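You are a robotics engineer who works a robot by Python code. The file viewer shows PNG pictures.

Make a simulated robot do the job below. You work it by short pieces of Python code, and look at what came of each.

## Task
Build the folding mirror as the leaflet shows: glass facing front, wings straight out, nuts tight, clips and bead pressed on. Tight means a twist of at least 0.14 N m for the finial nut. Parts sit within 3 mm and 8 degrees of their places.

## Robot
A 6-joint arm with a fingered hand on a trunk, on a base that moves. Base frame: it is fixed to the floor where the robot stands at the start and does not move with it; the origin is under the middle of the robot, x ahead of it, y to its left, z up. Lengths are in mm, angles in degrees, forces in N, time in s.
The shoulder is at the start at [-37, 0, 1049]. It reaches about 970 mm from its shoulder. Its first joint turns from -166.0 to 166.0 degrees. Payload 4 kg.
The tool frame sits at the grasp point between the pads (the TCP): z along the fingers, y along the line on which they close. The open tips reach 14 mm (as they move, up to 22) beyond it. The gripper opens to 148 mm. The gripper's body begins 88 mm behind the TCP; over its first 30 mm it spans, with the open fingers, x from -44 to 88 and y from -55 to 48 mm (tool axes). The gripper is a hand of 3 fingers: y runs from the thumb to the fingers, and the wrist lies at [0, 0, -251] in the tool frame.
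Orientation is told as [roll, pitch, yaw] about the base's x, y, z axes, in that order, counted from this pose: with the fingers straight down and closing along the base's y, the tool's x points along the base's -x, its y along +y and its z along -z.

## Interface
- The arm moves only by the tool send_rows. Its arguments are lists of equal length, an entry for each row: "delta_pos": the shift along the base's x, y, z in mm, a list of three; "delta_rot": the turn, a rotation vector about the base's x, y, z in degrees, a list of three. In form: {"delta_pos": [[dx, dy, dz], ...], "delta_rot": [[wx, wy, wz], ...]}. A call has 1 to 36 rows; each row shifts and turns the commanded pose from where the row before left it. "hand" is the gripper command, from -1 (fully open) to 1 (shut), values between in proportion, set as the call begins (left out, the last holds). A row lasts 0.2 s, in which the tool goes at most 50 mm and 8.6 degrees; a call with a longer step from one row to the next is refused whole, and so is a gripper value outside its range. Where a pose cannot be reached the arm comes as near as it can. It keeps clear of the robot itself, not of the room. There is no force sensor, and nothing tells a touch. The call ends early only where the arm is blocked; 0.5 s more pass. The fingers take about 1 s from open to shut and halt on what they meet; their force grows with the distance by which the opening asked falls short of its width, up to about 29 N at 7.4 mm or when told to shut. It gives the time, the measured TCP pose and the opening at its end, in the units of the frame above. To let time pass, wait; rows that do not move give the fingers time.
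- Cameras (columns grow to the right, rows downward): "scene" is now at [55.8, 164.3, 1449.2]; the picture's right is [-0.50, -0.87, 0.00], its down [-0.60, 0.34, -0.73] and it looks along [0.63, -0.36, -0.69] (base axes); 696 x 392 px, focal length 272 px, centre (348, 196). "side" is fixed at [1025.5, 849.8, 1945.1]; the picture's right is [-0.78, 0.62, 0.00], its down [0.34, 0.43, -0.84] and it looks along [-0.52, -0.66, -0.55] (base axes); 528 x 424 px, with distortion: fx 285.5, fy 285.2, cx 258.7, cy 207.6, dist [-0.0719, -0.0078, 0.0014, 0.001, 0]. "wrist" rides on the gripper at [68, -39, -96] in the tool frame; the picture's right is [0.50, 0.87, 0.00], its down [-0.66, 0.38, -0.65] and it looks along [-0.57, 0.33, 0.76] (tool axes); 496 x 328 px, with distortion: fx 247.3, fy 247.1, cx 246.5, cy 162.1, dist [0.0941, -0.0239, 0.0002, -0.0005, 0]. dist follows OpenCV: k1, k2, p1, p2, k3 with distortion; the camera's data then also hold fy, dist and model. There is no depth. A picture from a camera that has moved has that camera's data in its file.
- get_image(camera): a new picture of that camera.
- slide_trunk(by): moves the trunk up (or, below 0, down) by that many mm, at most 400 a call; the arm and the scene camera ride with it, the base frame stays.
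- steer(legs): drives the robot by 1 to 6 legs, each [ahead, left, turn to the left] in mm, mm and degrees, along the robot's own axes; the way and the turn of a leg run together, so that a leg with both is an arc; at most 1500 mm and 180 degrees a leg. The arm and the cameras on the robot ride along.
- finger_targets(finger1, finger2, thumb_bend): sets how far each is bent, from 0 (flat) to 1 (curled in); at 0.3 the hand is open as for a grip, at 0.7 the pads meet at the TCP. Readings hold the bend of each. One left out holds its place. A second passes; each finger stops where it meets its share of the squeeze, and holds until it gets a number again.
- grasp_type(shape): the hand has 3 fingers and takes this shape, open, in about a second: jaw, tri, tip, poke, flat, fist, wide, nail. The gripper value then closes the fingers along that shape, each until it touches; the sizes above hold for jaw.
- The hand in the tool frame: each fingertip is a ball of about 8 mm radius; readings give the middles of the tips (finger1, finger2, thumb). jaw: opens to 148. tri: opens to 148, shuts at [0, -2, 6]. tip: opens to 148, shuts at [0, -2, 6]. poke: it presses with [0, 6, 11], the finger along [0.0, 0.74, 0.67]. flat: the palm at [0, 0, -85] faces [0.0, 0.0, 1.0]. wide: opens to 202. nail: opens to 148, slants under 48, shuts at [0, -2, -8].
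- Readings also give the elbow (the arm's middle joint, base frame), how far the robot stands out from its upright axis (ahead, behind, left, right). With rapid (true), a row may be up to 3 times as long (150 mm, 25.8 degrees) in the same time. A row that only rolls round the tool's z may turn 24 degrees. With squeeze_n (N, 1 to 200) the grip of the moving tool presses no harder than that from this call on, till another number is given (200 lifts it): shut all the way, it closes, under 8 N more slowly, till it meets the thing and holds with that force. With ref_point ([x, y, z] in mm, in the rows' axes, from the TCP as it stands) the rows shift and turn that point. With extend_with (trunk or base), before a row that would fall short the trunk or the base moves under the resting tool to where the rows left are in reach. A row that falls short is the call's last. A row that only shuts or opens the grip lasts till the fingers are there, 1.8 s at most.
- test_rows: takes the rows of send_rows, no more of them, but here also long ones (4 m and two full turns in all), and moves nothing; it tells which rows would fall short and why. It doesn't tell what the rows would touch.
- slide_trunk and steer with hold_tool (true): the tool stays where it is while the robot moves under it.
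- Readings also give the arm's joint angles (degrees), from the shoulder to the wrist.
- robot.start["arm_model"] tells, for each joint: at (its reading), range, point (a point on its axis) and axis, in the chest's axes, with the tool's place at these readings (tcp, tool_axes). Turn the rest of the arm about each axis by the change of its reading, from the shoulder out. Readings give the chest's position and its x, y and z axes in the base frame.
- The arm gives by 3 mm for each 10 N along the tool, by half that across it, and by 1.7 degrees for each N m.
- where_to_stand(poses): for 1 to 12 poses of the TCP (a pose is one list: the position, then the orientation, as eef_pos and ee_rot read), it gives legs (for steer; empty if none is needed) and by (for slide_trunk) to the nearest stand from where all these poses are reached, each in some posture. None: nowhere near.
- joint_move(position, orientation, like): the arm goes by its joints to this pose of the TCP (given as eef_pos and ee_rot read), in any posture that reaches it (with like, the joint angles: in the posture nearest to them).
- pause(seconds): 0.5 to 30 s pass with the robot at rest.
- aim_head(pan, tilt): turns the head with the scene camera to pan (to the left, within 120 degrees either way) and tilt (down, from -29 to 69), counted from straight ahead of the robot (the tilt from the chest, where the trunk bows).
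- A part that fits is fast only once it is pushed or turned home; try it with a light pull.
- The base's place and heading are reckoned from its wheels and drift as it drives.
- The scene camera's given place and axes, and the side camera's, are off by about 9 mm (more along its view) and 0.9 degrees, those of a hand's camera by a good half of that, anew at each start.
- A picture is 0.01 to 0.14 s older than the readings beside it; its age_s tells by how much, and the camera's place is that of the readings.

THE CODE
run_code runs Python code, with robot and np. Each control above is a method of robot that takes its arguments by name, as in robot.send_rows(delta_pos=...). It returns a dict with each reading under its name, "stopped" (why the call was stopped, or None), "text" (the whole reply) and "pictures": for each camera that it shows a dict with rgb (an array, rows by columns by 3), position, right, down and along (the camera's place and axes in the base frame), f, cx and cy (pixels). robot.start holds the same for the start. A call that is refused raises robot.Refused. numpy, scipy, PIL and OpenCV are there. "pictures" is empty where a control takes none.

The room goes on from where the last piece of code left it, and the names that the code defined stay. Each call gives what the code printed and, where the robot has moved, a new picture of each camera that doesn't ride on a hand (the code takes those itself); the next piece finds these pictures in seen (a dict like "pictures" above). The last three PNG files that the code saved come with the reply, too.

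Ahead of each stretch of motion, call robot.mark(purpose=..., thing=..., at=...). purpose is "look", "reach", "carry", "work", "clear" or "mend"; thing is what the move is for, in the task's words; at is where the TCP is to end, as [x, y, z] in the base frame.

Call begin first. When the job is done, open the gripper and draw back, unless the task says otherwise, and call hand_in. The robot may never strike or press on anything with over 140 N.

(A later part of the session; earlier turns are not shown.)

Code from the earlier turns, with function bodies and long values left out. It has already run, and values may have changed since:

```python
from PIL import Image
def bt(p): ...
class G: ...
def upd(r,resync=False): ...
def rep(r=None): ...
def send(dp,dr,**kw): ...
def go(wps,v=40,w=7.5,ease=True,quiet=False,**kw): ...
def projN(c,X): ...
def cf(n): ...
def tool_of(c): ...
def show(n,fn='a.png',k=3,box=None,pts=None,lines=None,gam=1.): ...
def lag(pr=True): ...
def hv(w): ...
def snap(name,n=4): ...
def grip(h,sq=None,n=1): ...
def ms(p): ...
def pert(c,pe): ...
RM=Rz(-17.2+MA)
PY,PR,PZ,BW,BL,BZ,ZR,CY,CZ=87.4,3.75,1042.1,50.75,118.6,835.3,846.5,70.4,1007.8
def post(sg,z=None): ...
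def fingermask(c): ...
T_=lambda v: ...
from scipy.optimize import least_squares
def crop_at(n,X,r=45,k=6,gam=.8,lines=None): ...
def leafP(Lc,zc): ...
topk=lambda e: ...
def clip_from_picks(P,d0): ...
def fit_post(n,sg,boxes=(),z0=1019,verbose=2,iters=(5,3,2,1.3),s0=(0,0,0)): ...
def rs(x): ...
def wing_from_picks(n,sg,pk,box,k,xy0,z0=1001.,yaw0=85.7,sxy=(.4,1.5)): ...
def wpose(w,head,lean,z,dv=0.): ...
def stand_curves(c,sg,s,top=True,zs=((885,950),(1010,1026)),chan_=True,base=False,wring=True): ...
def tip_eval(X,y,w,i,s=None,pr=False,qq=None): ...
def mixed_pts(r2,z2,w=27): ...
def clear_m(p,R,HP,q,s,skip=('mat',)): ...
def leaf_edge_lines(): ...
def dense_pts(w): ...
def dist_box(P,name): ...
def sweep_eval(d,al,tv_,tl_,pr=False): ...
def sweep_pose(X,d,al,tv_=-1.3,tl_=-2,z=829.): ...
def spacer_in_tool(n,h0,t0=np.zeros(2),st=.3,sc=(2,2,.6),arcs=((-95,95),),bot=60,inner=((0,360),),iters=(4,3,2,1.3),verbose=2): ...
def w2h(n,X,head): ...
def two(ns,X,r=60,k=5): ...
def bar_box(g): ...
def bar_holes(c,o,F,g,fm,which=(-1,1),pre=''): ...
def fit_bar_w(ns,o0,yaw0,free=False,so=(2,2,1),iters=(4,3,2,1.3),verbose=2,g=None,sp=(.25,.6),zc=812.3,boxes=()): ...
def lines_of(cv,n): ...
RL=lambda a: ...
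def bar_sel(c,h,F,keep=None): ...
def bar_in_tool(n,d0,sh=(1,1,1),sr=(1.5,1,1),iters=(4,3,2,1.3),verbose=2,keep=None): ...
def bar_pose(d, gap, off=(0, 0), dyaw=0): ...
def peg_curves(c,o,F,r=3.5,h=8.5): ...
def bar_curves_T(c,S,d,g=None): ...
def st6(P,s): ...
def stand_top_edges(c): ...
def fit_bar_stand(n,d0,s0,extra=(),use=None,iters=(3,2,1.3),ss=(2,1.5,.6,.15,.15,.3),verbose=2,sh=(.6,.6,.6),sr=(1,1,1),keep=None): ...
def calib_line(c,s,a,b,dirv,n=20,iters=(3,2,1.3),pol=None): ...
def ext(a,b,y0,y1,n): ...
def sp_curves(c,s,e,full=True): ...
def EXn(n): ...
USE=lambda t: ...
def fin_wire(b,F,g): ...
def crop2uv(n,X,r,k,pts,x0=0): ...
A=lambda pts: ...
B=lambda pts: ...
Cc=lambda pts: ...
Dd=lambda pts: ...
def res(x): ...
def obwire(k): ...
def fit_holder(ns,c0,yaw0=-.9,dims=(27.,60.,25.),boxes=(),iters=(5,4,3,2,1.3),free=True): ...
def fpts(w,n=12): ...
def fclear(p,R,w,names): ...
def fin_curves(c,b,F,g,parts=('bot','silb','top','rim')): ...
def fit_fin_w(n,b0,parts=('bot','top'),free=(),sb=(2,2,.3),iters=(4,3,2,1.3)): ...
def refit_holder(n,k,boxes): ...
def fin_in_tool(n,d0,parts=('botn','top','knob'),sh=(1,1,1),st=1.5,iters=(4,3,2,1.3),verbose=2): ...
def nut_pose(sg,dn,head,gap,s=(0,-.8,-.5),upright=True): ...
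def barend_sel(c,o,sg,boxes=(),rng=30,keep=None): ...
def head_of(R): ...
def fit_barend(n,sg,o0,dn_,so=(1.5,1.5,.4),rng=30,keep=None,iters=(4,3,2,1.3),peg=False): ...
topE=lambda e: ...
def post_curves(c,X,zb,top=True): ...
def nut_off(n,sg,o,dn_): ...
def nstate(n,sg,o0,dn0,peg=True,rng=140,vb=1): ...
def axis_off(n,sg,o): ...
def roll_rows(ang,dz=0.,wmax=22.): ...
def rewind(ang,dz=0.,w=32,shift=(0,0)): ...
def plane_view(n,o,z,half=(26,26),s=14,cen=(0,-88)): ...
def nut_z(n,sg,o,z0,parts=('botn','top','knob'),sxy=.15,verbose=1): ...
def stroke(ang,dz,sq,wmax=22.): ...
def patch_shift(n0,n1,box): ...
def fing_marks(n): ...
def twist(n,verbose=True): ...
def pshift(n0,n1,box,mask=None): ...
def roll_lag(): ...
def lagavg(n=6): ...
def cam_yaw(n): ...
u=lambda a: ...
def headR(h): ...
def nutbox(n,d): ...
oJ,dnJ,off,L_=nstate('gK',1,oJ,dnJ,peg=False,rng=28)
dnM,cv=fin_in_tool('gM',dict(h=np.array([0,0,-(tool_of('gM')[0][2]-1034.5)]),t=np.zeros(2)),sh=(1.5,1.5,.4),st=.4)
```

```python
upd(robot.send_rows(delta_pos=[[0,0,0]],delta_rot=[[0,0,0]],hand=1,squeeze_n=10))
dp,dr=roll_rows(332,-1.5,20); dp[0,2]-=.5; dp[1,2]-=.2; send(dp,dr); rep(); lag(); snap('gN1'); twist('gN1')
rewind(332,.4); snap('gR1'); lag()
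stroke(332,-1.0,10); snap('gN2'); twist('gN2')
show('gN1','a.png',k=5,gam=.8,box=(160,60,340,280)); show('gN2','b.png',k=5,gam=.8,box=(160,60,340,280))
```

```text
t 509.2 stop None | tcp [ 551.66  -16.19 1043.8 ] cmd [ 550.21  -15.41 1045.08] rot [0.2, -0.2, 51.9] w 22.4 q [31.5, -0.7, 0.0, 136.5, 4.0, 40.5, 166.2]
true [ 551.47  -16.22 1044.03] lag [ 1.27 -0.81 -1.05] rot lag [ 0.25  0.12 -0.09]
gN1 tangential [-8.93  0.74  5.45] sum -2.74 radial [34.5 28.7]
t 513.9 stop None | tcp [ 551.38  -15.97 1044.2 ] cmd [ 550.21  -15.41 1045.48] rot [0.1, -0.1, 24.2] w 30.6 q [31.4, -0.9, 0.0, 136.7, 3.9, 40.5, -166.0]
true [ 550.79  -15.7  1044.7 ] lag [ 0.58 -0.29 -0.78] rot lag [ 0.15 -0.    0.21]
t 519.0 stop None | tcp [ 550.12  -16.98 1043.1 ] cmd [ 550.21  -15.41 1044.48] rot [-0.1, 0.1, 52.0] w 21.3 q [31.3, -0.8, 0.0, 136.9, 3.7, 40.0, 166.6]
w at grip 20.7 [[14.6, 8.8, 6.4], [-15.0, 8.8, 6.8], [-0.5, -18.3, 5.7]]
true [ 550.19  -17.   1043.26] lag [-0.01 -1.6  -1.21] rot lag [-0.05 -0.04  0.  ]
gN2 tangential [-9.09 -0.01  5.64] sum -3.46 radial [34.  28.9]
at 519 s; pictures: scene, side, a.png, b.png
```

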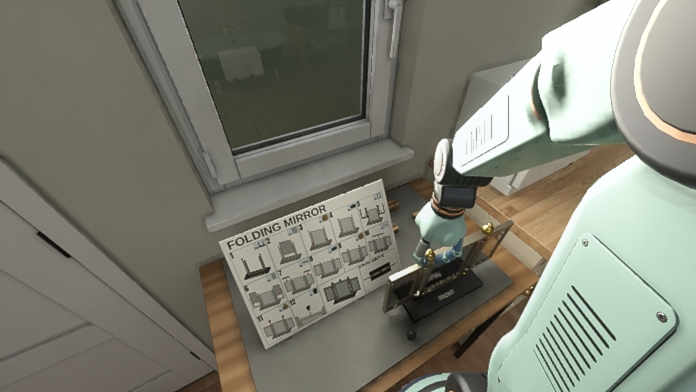

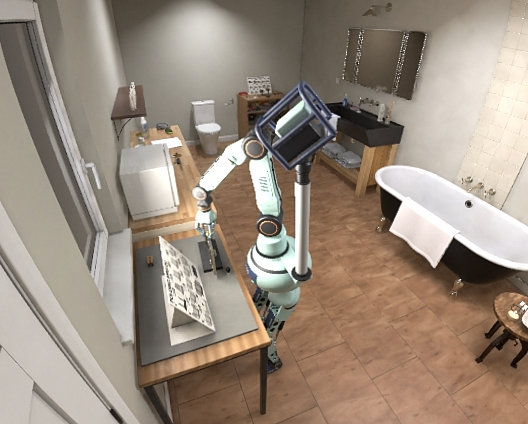

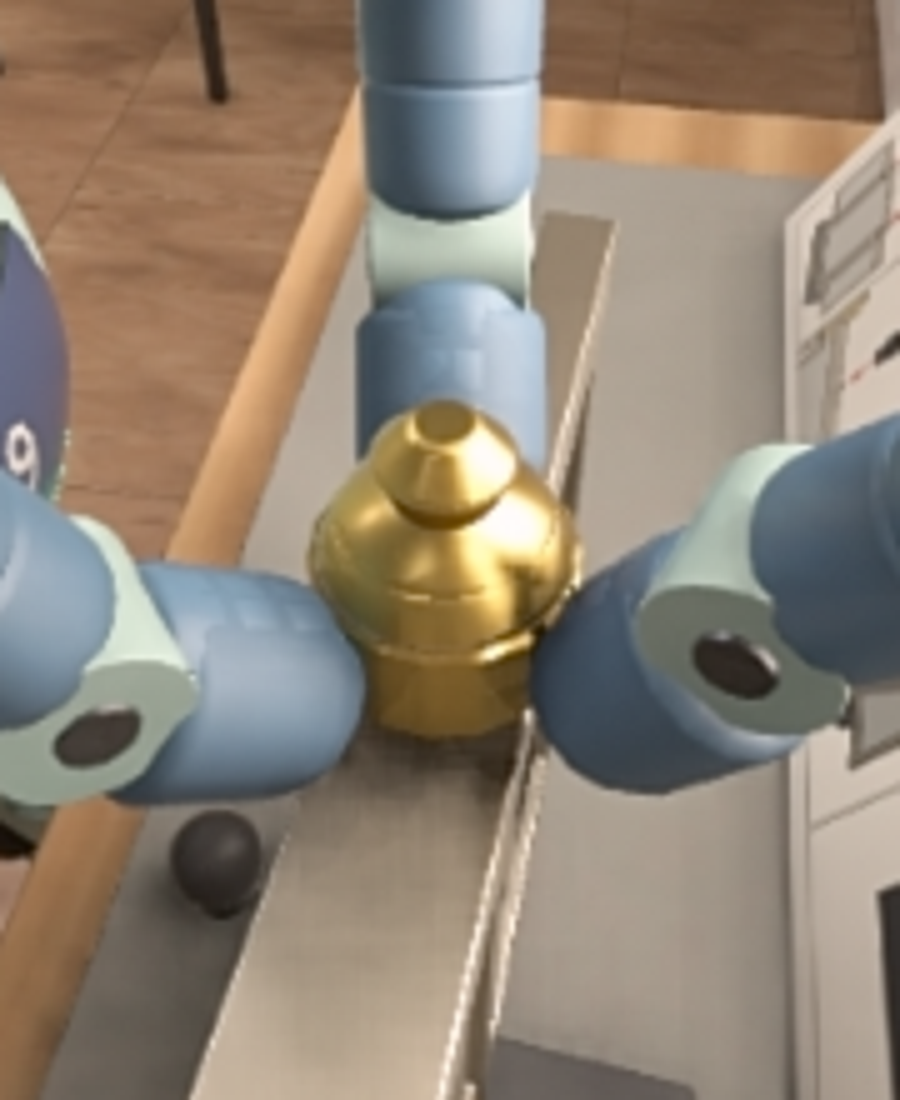

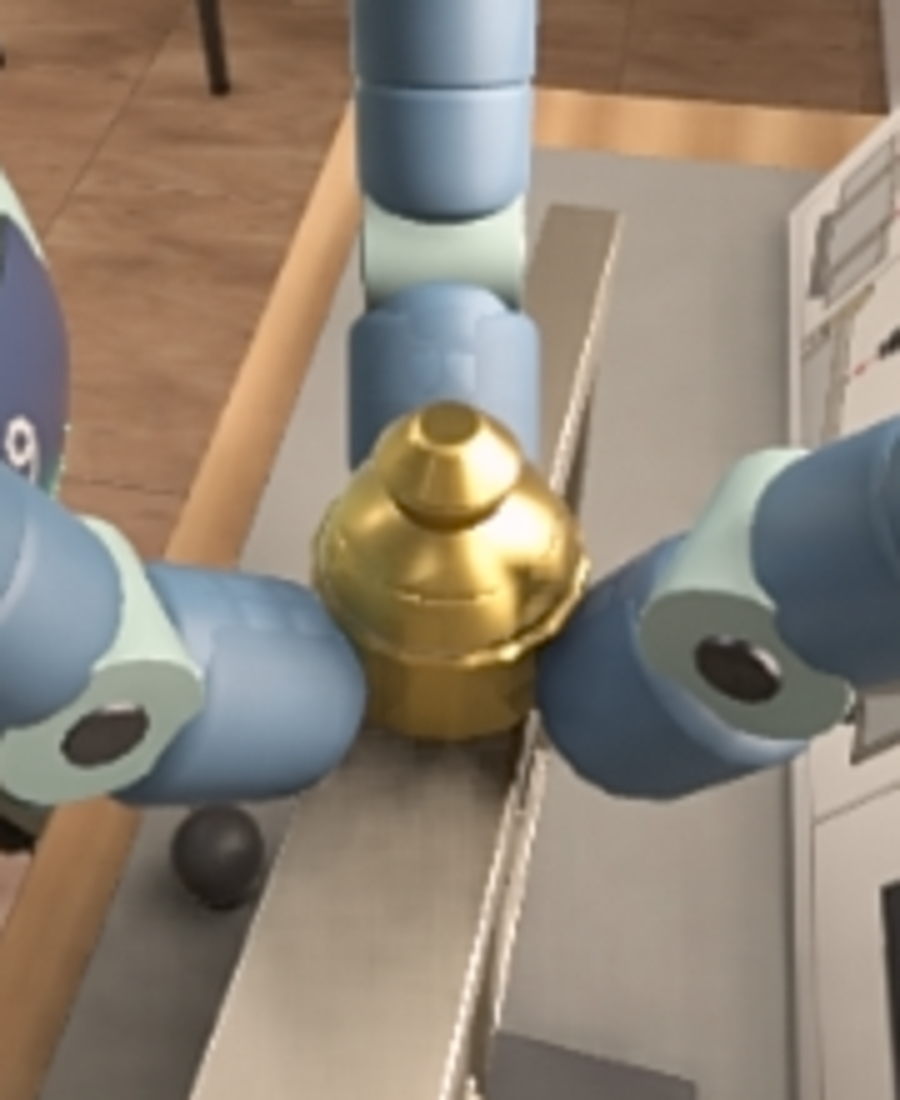

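```python
rewind(332,1.0); snap('gR2'); lag()
stroke(332,-1.0,10); snap('gN3'); twist('gN3')
rewind(332,1.0); snap('gR3'); lag()
stroke(332,-.9,6); snap('gN4'); twist('gN4')
def rel_nut(n0,n1,Xn,refs,r=11):
    # camera n1 refined against n0 from static patches, then the nut's drop
    c0,c1=cf(n0),cf(n1); obs=[]
    fl=lambda uv: np.array([495,327])-uv
    for X in refs+[Xn]:
        p=fl(projN(c0,X[None])[0]); x,y=p.round().astype(int); sh,e=pshift(n0,n1,(x-r,y-r,x+r,y+r)); obs.append(fl(p+sh))
    def res(x):
        c=pert(c1,x[:6]); P=np.array(refs+[Xn-[0,0,x[6]]]); return np.r_[((projN(c,P)-np.array(obs))/.12).ravel(),x[:3]/.15,x[3:6]/.7]
    S=least_squares(res,np.zeros(7),loss='soft_l1'); sd=np.sqrt(np.linalg.inv(S.jac.T@S.jac)[6,6]); print(n0,n1,'drop %.2f +- %.2f cost %.1f'%(S.x[6],sd,2*S.cost)); return S.x[6]
refs=[ms((-4,187,1016.6)),bt((481,44,828)),ms((BW,BL,BZ)),leafP(375,815),leafP(250,880),leafP(100,860),leafP(10,840),ms((10,50,1028)),ms((-10,40,1028))]
c=cf('gN1'); refs=[X for X in refs if np.all(np.abs(projN(c,X[None])[0]-[247,163])<[228,144]) and not fingermask(c)[tuple(projN(c,X[None])[0].round().astype(int)[::-1])]]
show('gN1','a.png',k=2,pts=refs)
for n0,n1 in (('gN1','gN2'),('gN2','gN3'),('gN3','gN4')): rel_nut(n0,n1,post(1,1050)-RM[:,1]*7,refs,r=9)
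```

```text
t 523.7 stop None | tcp [ 551.12  -16.15 1043.9 ] cmd [ 550.21  -15.41 1045.48] rot [0.1, 0.0, 24.2] w 31.0 q [31.3, -0.8, 0.0, 136.7, 3.7, 40.2, -165.6]
true [ 550.63  -16.31 1044.12] lag [ 0.42 -0.9  -1.35] rot lag [-0.    0.11  0.21]
t 528.5 stop None | tcp [ 550.99  -15.04 1042.1 ] cmd [ 550.21  -15.41 1044.48] rot [-0.2, 0.1, 52.2] w 21.0 q [31.1, -0.8, 0.0, 137.1, 3.6, 39.7, 166.6]
w at grip 21.4 [[14.7, 7.5, 4.4], [-14.6, 8.1, 4.8], [0.1, -16.7, 5.1]]
true [ 550.61  -15.12 1042.85] lag [ 0.41  0.29 -1.63] rot lag [-0.22 -0.08  0.2 ]
gN3 tangential [-9.06  0.42  5.49] sum -3.16 radial [33.7 27.6]
t 533.2 stop None | tcp [ 551.3   -15.36 1044.5 ] cmd [ 550.21  -15.41 1045.48] rot [0.0, -0.2, 24.4] w 32.9 q [31.4, -1.0, 0.0, 136.8, 4.0, 40.3, -166.1]
true [ 550.84  -15.4  1044.9 ] lag [ 0.64  0.01 -0.58] rot lag [ 0.11 -0.13  0.39]
t 538.1 stop None | tcp [ 551.97  -16.52 1044.2 ] cmd [ 550.21  -15.41 1044.58] rot [-0.1, -0.2, 52.0] w 22.4 q [31.4, -0.8, 0.0, 136.9, 4.1, 40.0, 166.3]
w at grip 22.8 [[16.9, 8.9, 5.6], [-15.4, 8.4, 6.1], [0.4, -18.9, 6.4]]
true [ 552.03  -16.43 1043.72] lag [ 1.82 -1.02 -0.86] rot lag [ 0.12 -0.14 -0.07]
gN4 tangential [-9.08  0.22  5.74] sum -3.12 radial [35.5 29.1]
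gN1 gN2 drop 0.86 +- 0.22 cost 198.7
gN2 gN3 drop 1.98 +- 0.16 cost 189.7
gN3 gN4 drop 0.68 +- 0.20 cost 76.3
at 538 s; pictures: scene, side, a.png
```

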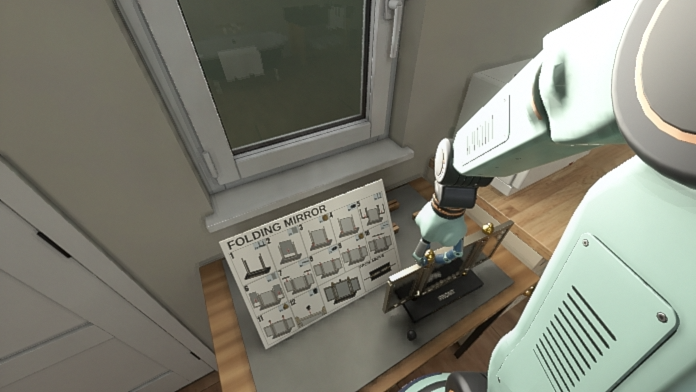

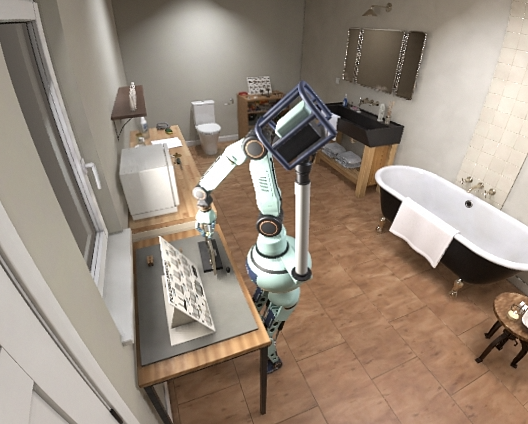

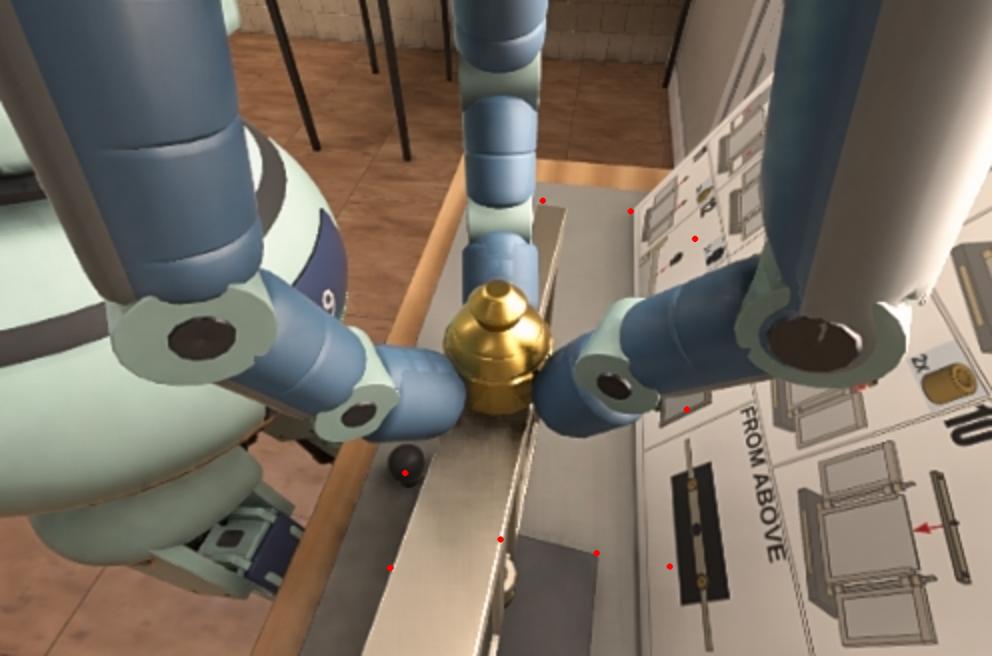

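```python
rewind(332,0.); snap('gR4'); lag()
stroke(225,-.7,6); snap('gN5'); twist('gN5')
show('gN5','a.png',k=3,gam=.8)
```

```text
t 542.8 stop None | tcp [ 552.28  -16.84 1044.5 ] cmd [ 550.21  -15.41 1044.58] rot [0.0, 0.0, 24.4] w 31.1 q [31.3, -0.8, 0.0, 136.8, 3.8, 40.1, -165.9]
true [ 551.35  -16.69 1044.67] lag [ 1.14 -1.29  0.1 ] rot lag [-0.04  0.01  0.4 ]
t 546.7 stop None | tcp [ 551.86  -14.14 1042.3 ] cmd [ 550.21  -15.41 1043.88] rot [0.1, -0.2, 159.0] w 20.7 q [31.0, -0.6, 0.0, 136.9, 3.5, 39.9, 60.0]
w at grip 20.6 [[15.2, 7.3, 5.1], [-14.7, 7.6, 4.9], [0.6, -17.3, 5.0]]
true [ 551.56  -14.79 1042.47] lag [ 1.36  0.62 -1.4 ] rot lag [-0.08  0.24  0.01]
gN5 tangential [-10.52   0.19   5.35] sum -4.98 radial [33.5 27.2]
at 547 s; pictures: scene, side, a.png
```

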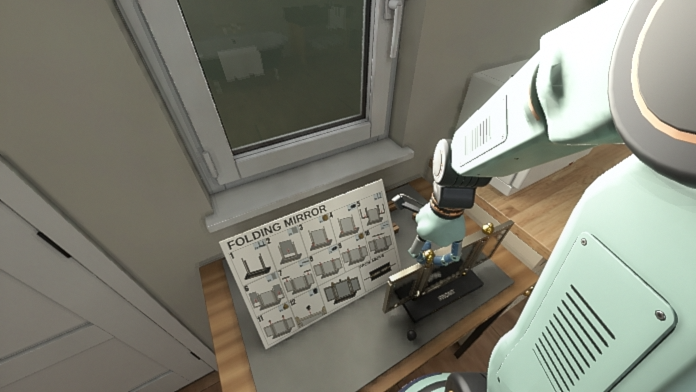

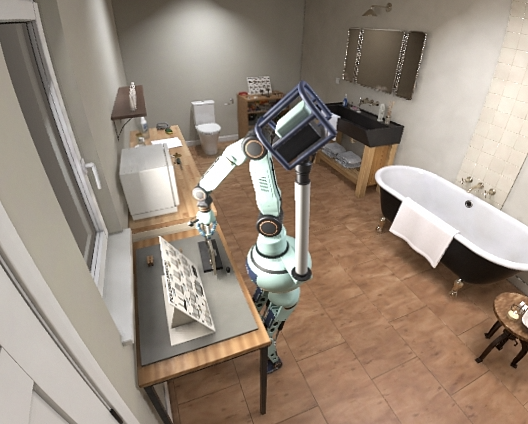

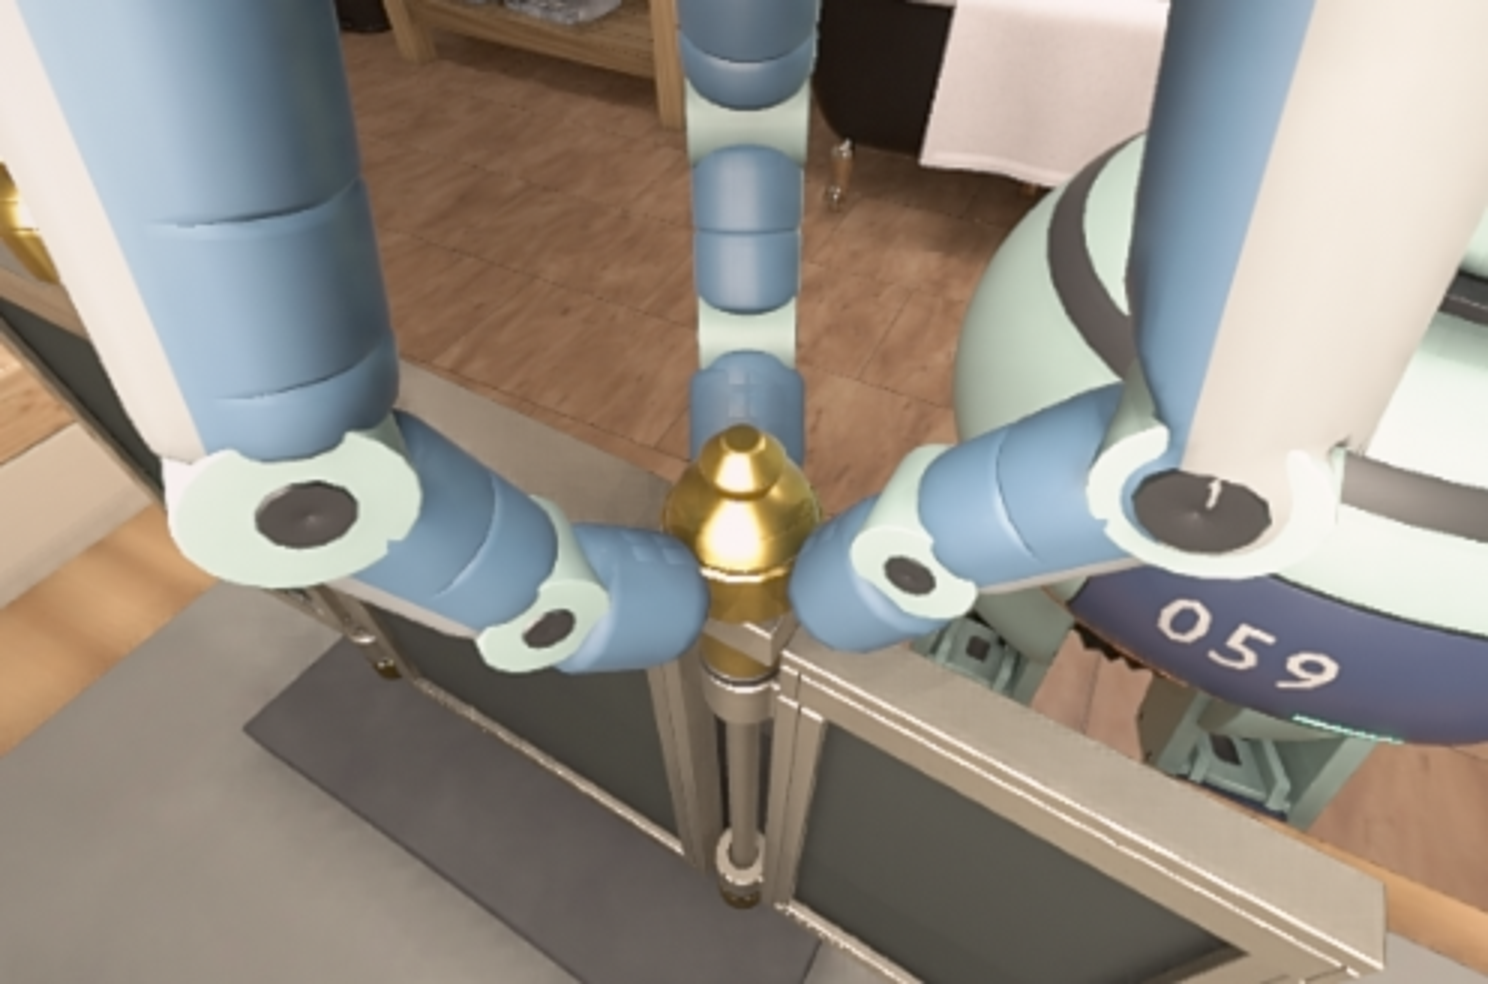

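```python
grip(1,18); snap('gU0'); lag(); twist('gU0'); q70=G.s['joint angles'][6]
send(*[np.array(x) for x in ([[0,0,0]]*3,np.outer([5,5,5],G.R[:,2]))]); rep(); print(G.s['fingertips'],G.s['joint angles'][6]-q70); snap('gU1'); lag(); twist('gU1')
Image.fromarray(np.hstack([crop_at(n,tool_of(n)[0]-[0,0,3],80,4,.8) for n in ('gU0','gU1')])).save('a.png')
```

```text
t 547.3 stop None | tcp [ 552.02  -13.99 1041.9 ] cmd [ 550.21  -15.41 1043.88] rot [0.0, -0.2, 159.4] w 20.7 q [30.9, -0.5, 0.0, 136.9, 3.5, 39.8, 59.7]
[[14.2, 6.2, 4.3], [-14.2, 8.3, 4.9], [-0.8, -15.1, 4.5]] [0.67, 0.66, 0.65]
true [ 550.88  -14.09 1042.07] lag [ 0.68  1.31 -1.8 ] rot lag [-0.07  0.17  0.42]
gU0 tangential [-10.42   0.52   5.06] sum -4.84 radial [32.6 26.1]
t 548.3 stop None | tcp [ 551.79  -17.3  1040.8 ] cmd [ 550.21  -15.41 1043.88] rot [-0.1, -0.3, 144.4] w 20.6 q [31.1, -0.4, 0.0, 136.7, 3.6, 39.9, 74.4]
[[12.0, 8.2, 3.7], [-13.0, 9.9, 5.1], [-0.8, -15.1, 4.5]] 14.700000000000003
true [ 551.69  -16.97 1041.83] lag [ 1.49 -1.56 -2.04] rot lag [0.11 0.15 0.45]
gU1 tangential [-8.6  -1.15  5.1 ] sum -4.65 radial [32.  26.3]
at 548 s; pictures: scene, side, a.png
```

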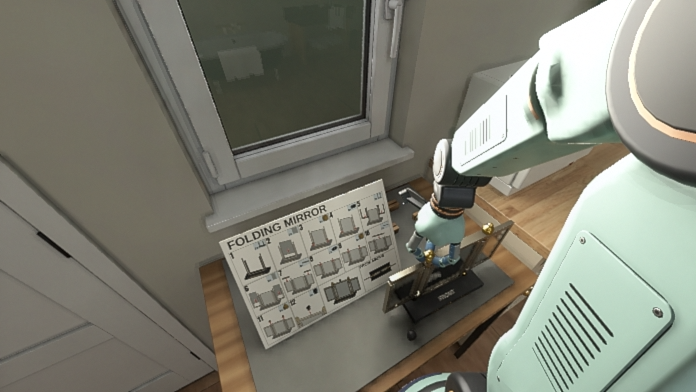

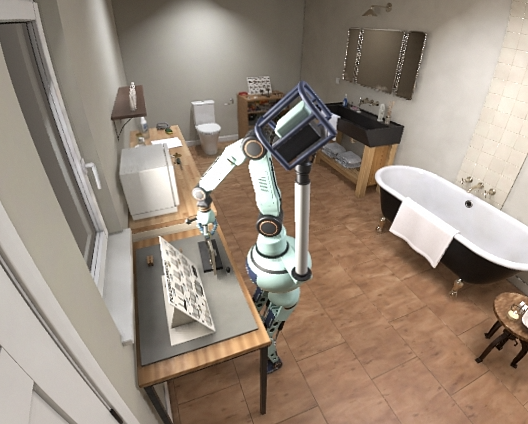

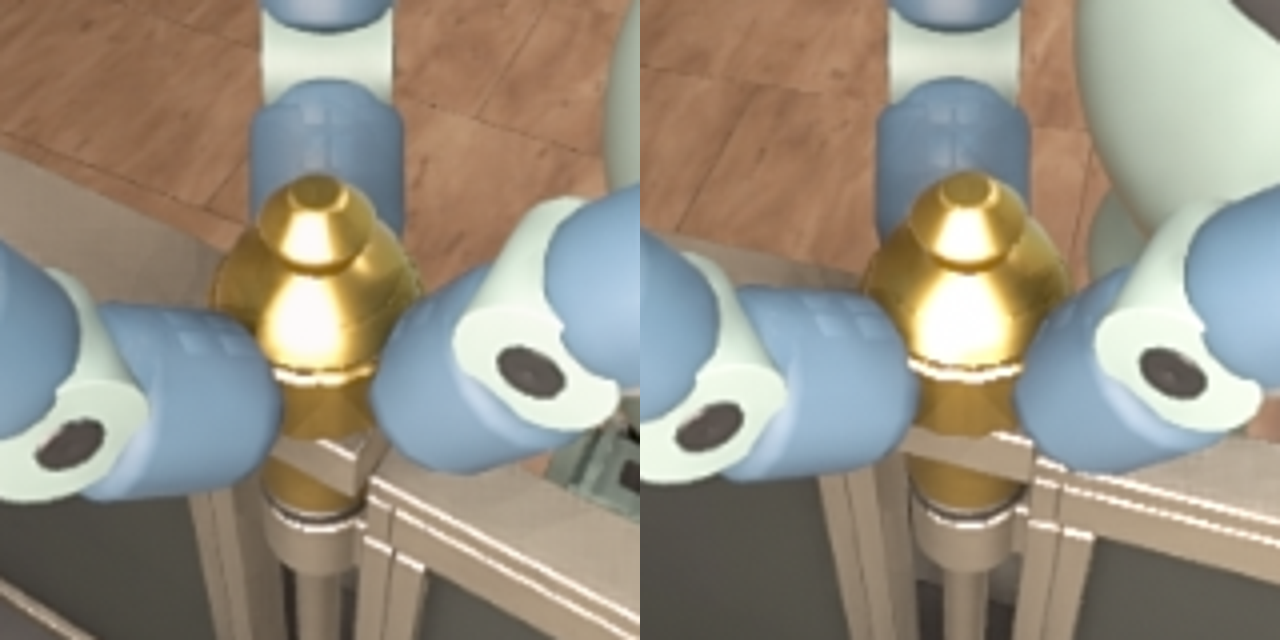

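```python
send(*[np.array(x) for x in ([[0,0,0]]*3,np.outer([7,7,6],G.R[:,2]))]); rep(); print(G.s['fingertips'],G.s['joint angles'][6]-q70); snap('gU2'); lag(); twist('gU2')
Image.fromarray(np.hstack([crop_at(n,tool_of(n)[0]-[0,0,3],80,4,.8) for n in ('gU1','gU2')])).save('a.png')
Image.fromarray(np.hstack([crop_at(n,tool_of(n)[0]-[0,0,12],36,7,.8) for n in ('fT2','gU1','gU2')])).save('b.png')
```

```text
t 549.3 stop None | tcp [ 551.23  -15.81 1041.  ] cmd [ 550.21  -15.41 1043.88] rot [0.0, -0.2, 124.8] w 20.7 q [31.3, -0.4, 0.0, 136.7, 3.8, 39.8, 93.7]
[[12.0, 8.2, 3.7], [-13.0, 9.5, 5.0], [-0.8, -15.1, 4.5]] 34.0
true [ 551.33  -16.31 1041.27] lag [ 1.12 -0.9  -2.6 ] rot lag [0.1  0.09 0.81]
gU2 tangential [-8.24 -1.26  5.18] sum -4.31 radial [31.9 26.3]
at 549 s; pictures: scene, side, a.png, b.png
```

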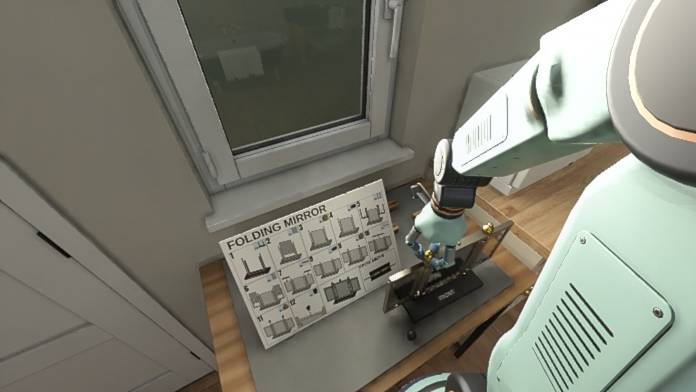

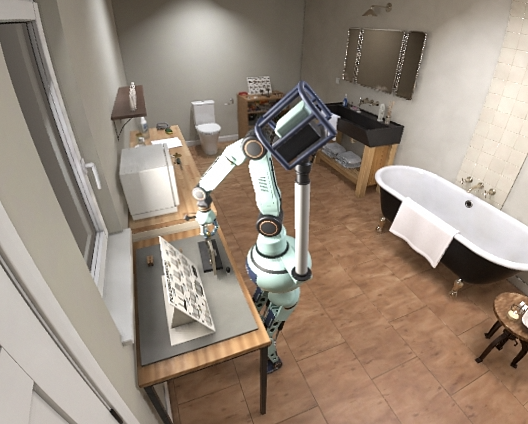

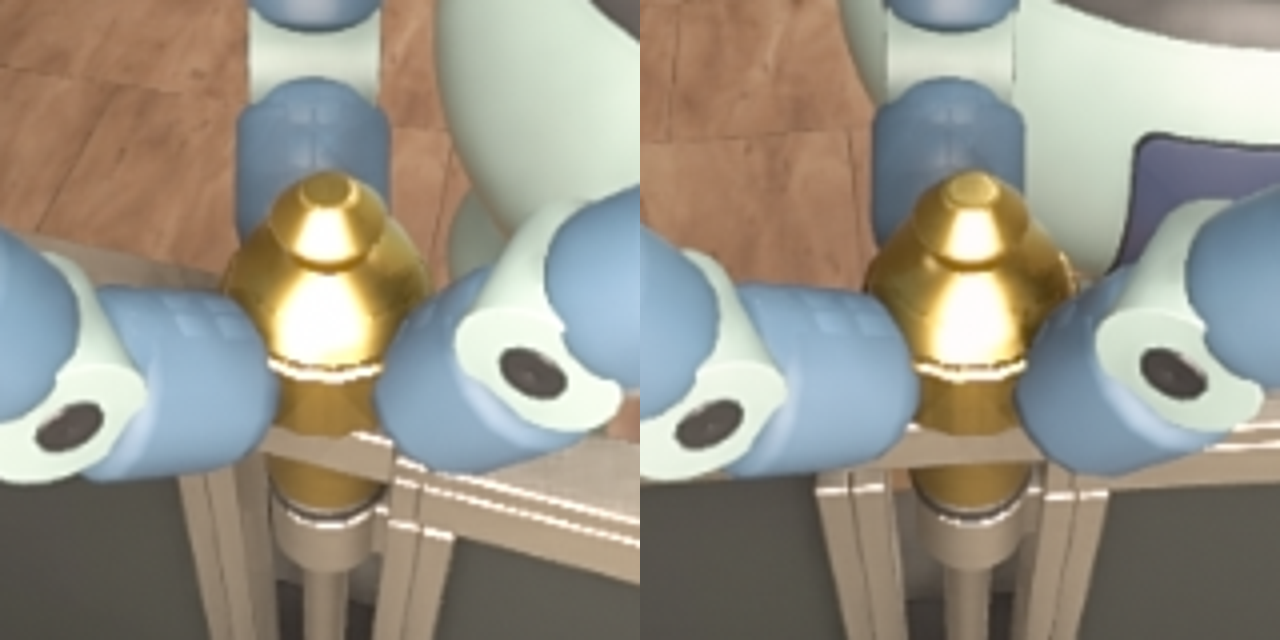

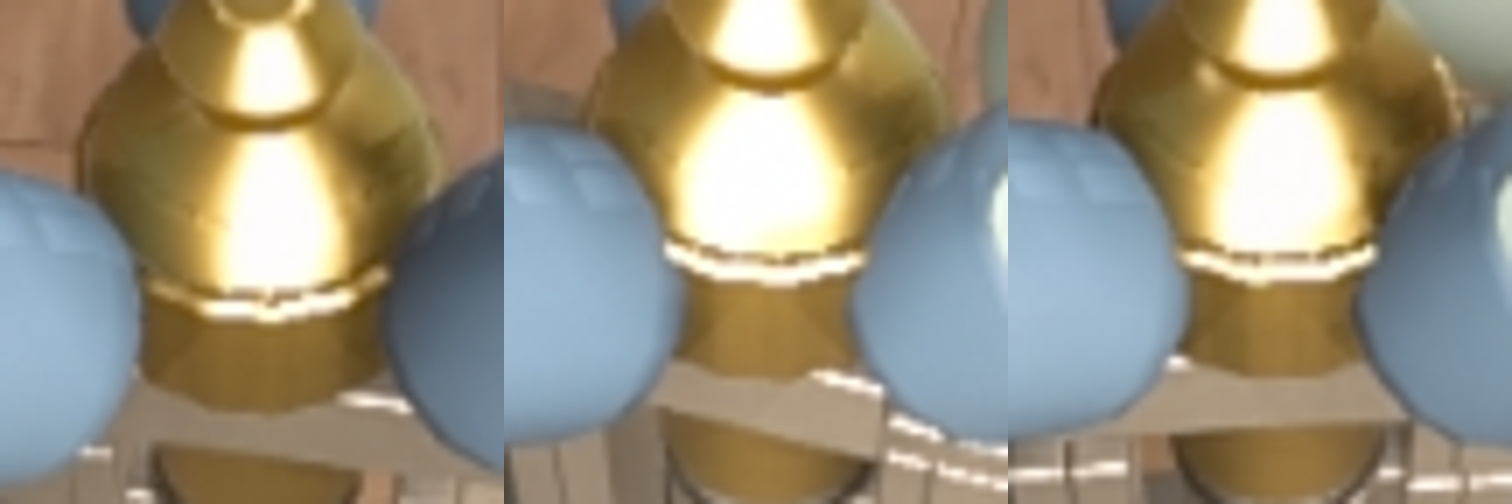

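```python
print('loaded',lagavg(1),G.s['joint angles'],G.s['ee_rot'])
grip(hv(32),18); snap('gV'); lag(); print('released',lagavg(1),G.s['joint angles'],G.s['ee_rot'])
for nm,box in dict(body=(270,60,330,110),floor=(135,20,200,90),base=(100,230,200,320),bar=(330,215,420,260)).items(): print(nm,pshift('gU2','gV',box))
dnV,cv=fin_in_tool('gV',dict(h=np.array([0,0,-(tool_of('gV')[0][2]-1028.2)]),t=np.zeros(2)),sh=(1.5,1.5,.4),st=.4)
show('gV','a.png',k=3,gam=.8)
Image.fromarray(np.hstack([crop_at(n,tool_of(n)[0]-[0,0,12],40,9,.8) for n in ('gU2','gV')])).save('b.png')
```

```text
loaded 0.8068643975265687 [31.3, -0.4, 0.0, 136.7, 3.8, 39.8, 93.7] [0.0, -0.2, 124.8]
t 550.6 stop None | tcp [ 551.59  -16.64 1042.2 ] cmd [ 550.21  -15.41 1043.88] rot [0.1, -0.1, 124.4] w 32.0 q [31.2, -0.4, 0.0, 136.8, 3.7, 39.8, 94.2]
[[19.1, 10.7, 4.9], [-19.9, 11.5, 6.0], [0.8, -22.9, 5.3]] [0.63, 0.62, 0.61]
true [ 551.26  -16.73 1041.73] lag [ 1.06 -1.32 -2.14] rot lag [-0.05  0.06  0.39]
released 0.3895998337759368 [31.2, -0.4, 0.0, 136.8, 3.7, 39.8, 94.2] [0.1, -0.1, 124.4]
body (array([-2.31,  0.06]), np.float32(0.014379142))
floor (array([-2.56,  0.56]), np.float32(0.041225214))
base (array([-0.31,  1.94]), np.float32(0.052670028))
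bar (array([-1.31,  0.44]), np.float32(0.029279018))
cost 12.9 h [  2.18  -0.15 -13.3 ]+-[0.22 0.2  0.32] | t [-0.07 -0.  ]+-[0.38 0.31]
  bot:0.03/0.16(n8,S43); top:0.03/0.20(n16,S47); knob:-0.22/0.32(n13,S52)
at 551 s; pictures: scene, side, a.png, b.png
```

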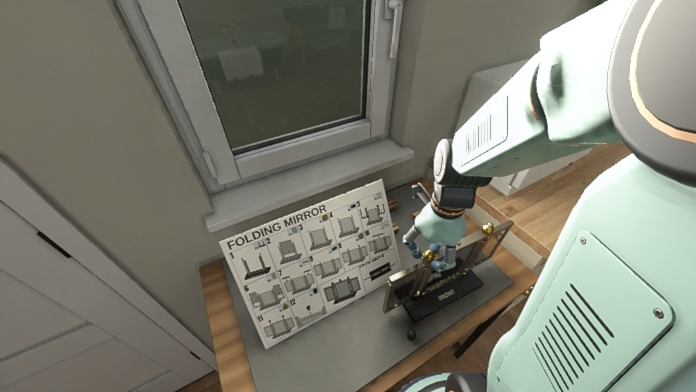

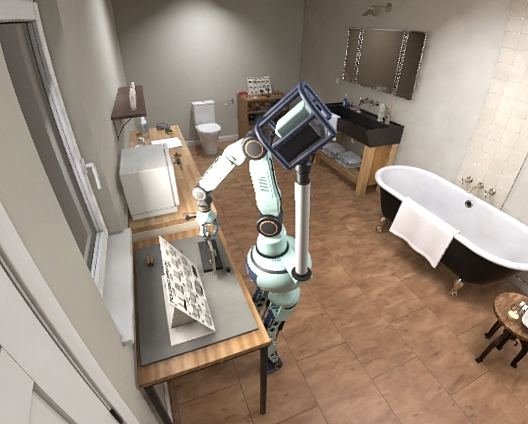

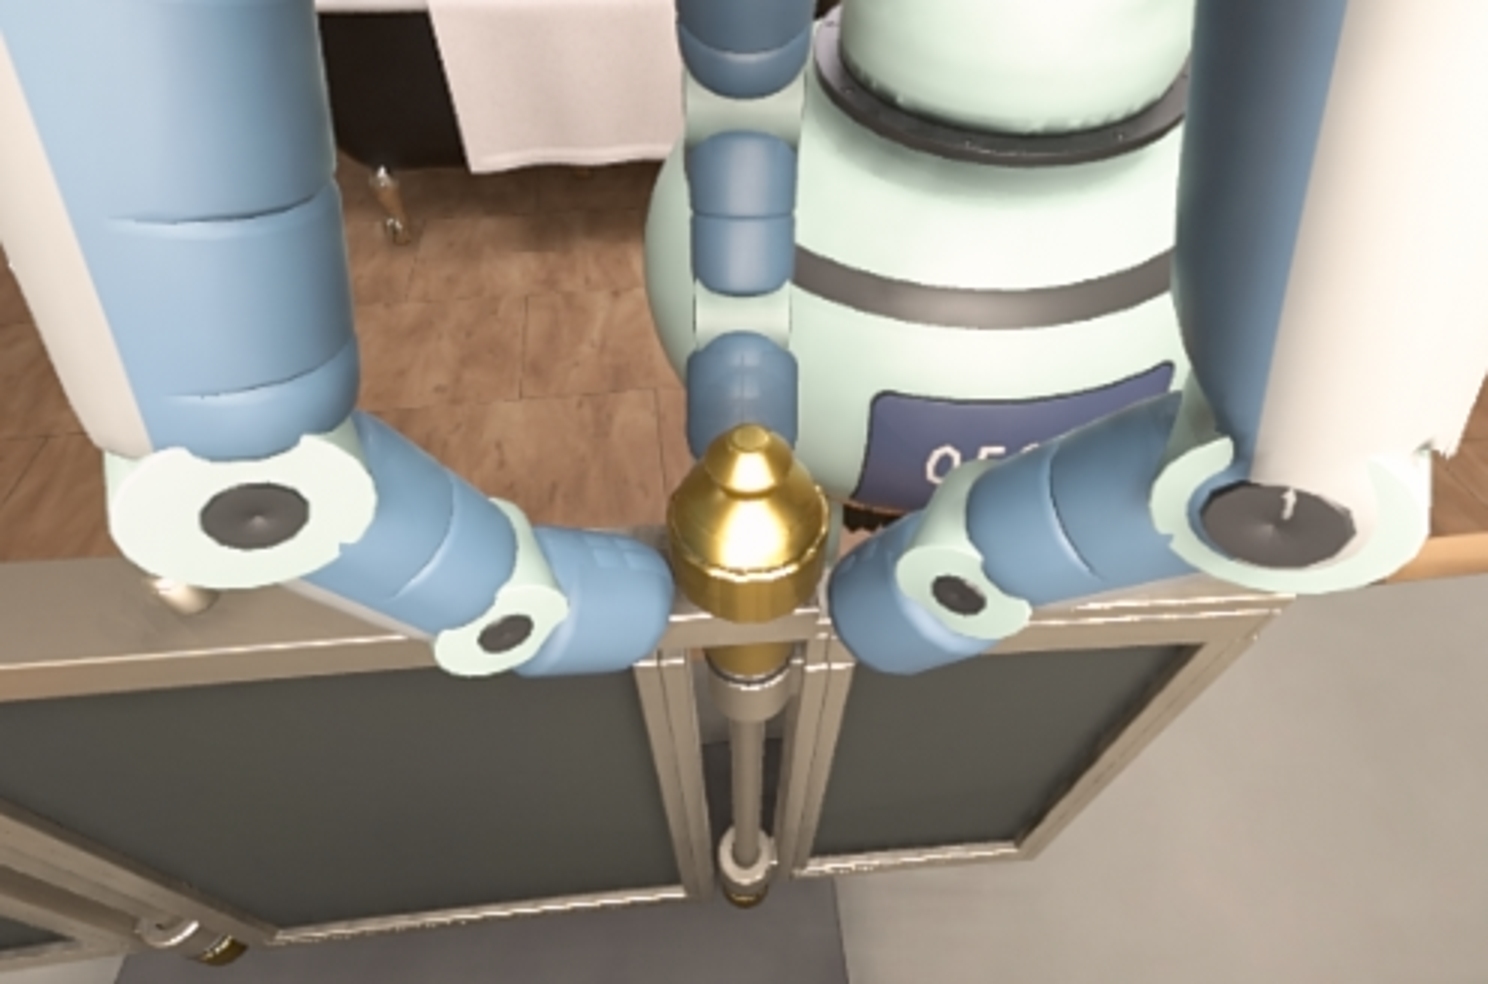

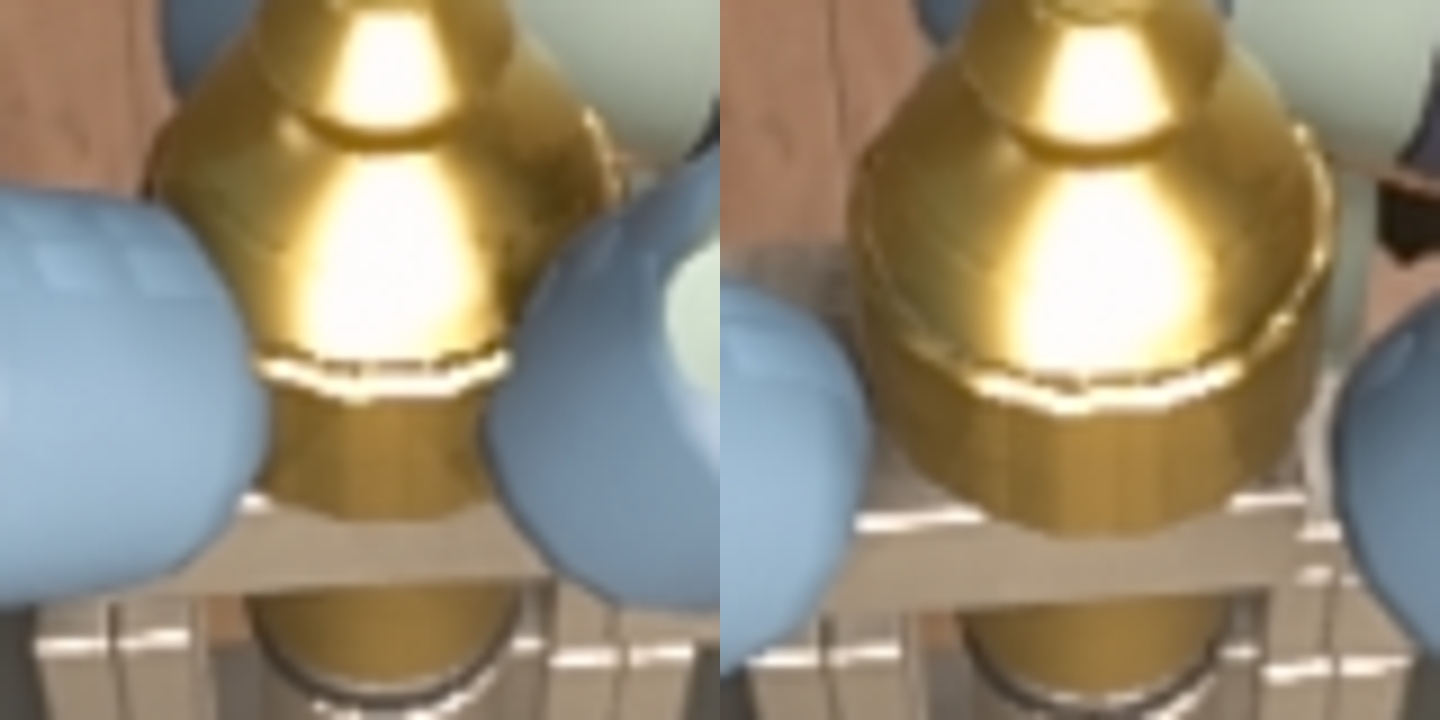

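```python
rewind(50,.7,w=31,shift=(-1.5,-.3))
snap('gW'); lag(); print(G.s['fingertips'])
dnV,cv=fin_in_tool('gW',dict(h=np.array([0,0,-(tool_of('gW')[0][2]-1028.2)]),t=np.zeros(2)),sh=(1.5,1.5,.4),st=.4)
show('gW','a.png',k=5,gam=.8,box=(160,110,340,260),lines=cv)
```

```text
t 552.3 stop None | tcp [ 549.23  -15.79 1042.3 ] cmd [ 548.69  -15.59 1044.58] rot [-0.1, -0.3, 174.3] w 29.7 q [31.3, -0.7, 0.0, 137.0, 3.6, 40.0, 44.3]
true [ 548.78  -16.   1042.37] lag [ 0.1  -0.4  -2.21] rot lag [0.03 0.25 0.25]
[[20.0, 12.3, 6.4], [-19.9, 11.5, 6.0], [-0.3, -22.5, 6.3]]
cost 22.3 h [  0.39   0.42 -13.8 ]+-[0.22 0.2  0.33] | t [0.01 0.26]+-[0.38 0.31]
  bot:-0.01/0.08(n7,S25); top:0.98/1.08(n19,S76); knob:-0.09/0.20(n12,S93)
at 552 s; pictures: scene, side, a.png
```

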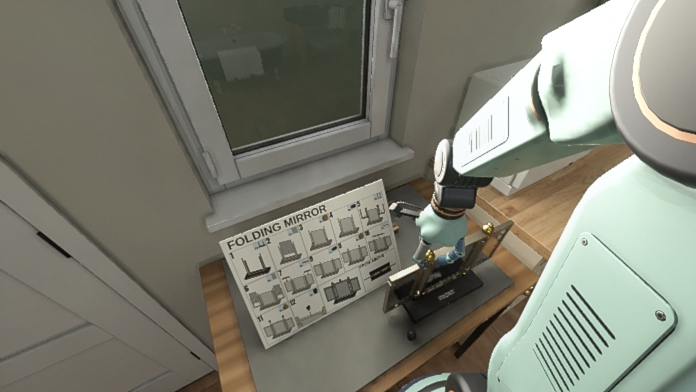

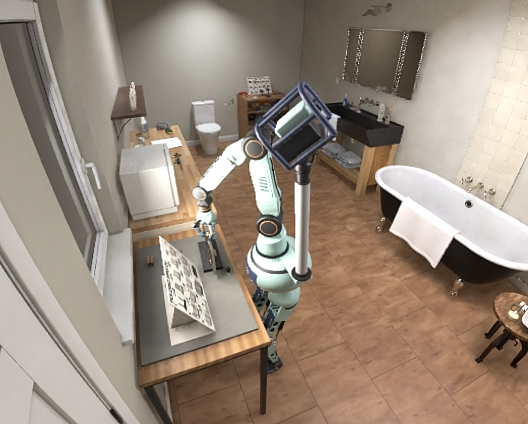

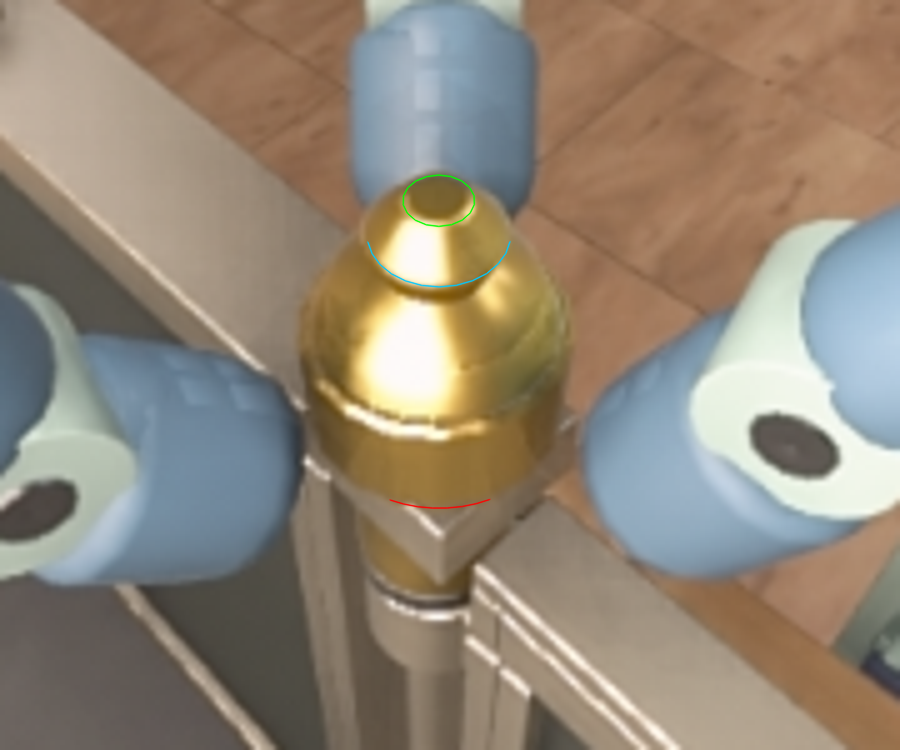

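```python
oW,cvb=fit_barend('gW',1,ms((-.5,-.5,1028.1)),dnV,rng=60,keep=topE,so=(1.5,1.5,.3)); nut_z('gW',1,oW,-14,parts=('botn','knob'))
def tstep(a,n):
    k=max(1,int(np.ceil(a/6))); send(np.zeros((k,3)),np.outer(np.ones(k)*a/k,G.R[:,2])); G.tot+=a
    snap(n); print('turned',G.tot,'q7 short by %.1f'%(G.tot-(G.s['joint angles'][6]-q70)),'w',G.s['gripper_width'],G.s['fingertips']); lag(); twist(n)
q70=G.s['joint angles'][6]; G.tot=0
grip(1,26); snap('gX0'); lag(); twist('gX0')
tstep(12,'gX1'); tstep(12,'gX2')
Image.fromarray(np.hstack([crop_at(n,tool_of(n)[0]-[0,0,3],65,4,.8) for n in ('gX0','gX1','gX2')])).save('a.png')
```

```text
cost 28.4 o [ 487.83 -260.03 1027.96]+-[0.18 0.13 0.28]
  x:-y+z:0.01/0.07(n24,S105); x:-y+z:1.09/1.09(n3,S141); x:+y+z:-0.28/0.31(n24,S33); y:+z+x:0.52/0.77(n4,S26)
bar top centre [  -1.24   -1.46 1027.96]
cost 17.1 e [-0.16  0.14  0.77]+-[0.13 0.13 0.24]
gW gap over bar 1.07
t 553.2 stop None | tcp [ 548.86  -15.6  1042.6 ] cmd [ 548.69  -15.59 1044.58] rot [0.1, -0.1, 174.2] w 19.9 q [31.4, -0.8, 0.0, 137.1, 3.6, 39.8, 44.4]
[[14.7, 8.5, 4.3], [-12.8, 7.8, 4.1], [0.6, -16.1, 5.0]] [0.65, 0.67, 0.65]
true [ 548.42  -15.82 1042.67] lag [-0.27 -0.23 -1.91] rot lag [-0.1   0.05  0.13]
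gX0 tangential [-8.63 -0.16  5.3 ] sum -3.50 radial [34.  27.3]
turned 12 q7 short by 0.3 w 19.3 [[15.1, 5.6, 4.2], [-11.5, 10.3, 4.2], [0.6, -16.1, 5.0]]
true [ 549.58  -15.48 1042.27] lag [ 0.89  0.12 -2.3 ] rot lag [0.11 0.02 0.01]
gX1 tangential [-10.45  -2.77   5.14] sum -8.08 radial [33.1 26.5]
turned 24 q7 short by 0.4 w 19.1 [[15.4, 3.1, 5.4], [-11.1, 12.2, 3.9], [0.6, -16.1, 5.0]]
true [ 549.51  -15.87 1042.63] lag [ 0.82 -0.27 -1.95] rot lag [0.04 0.28 0.55]
gX2 tangential [-12.22  -4.46   5.18] sum -11.49 radial [32.8 26.6]
at 555 s; pictures: scene, side, a.png
```

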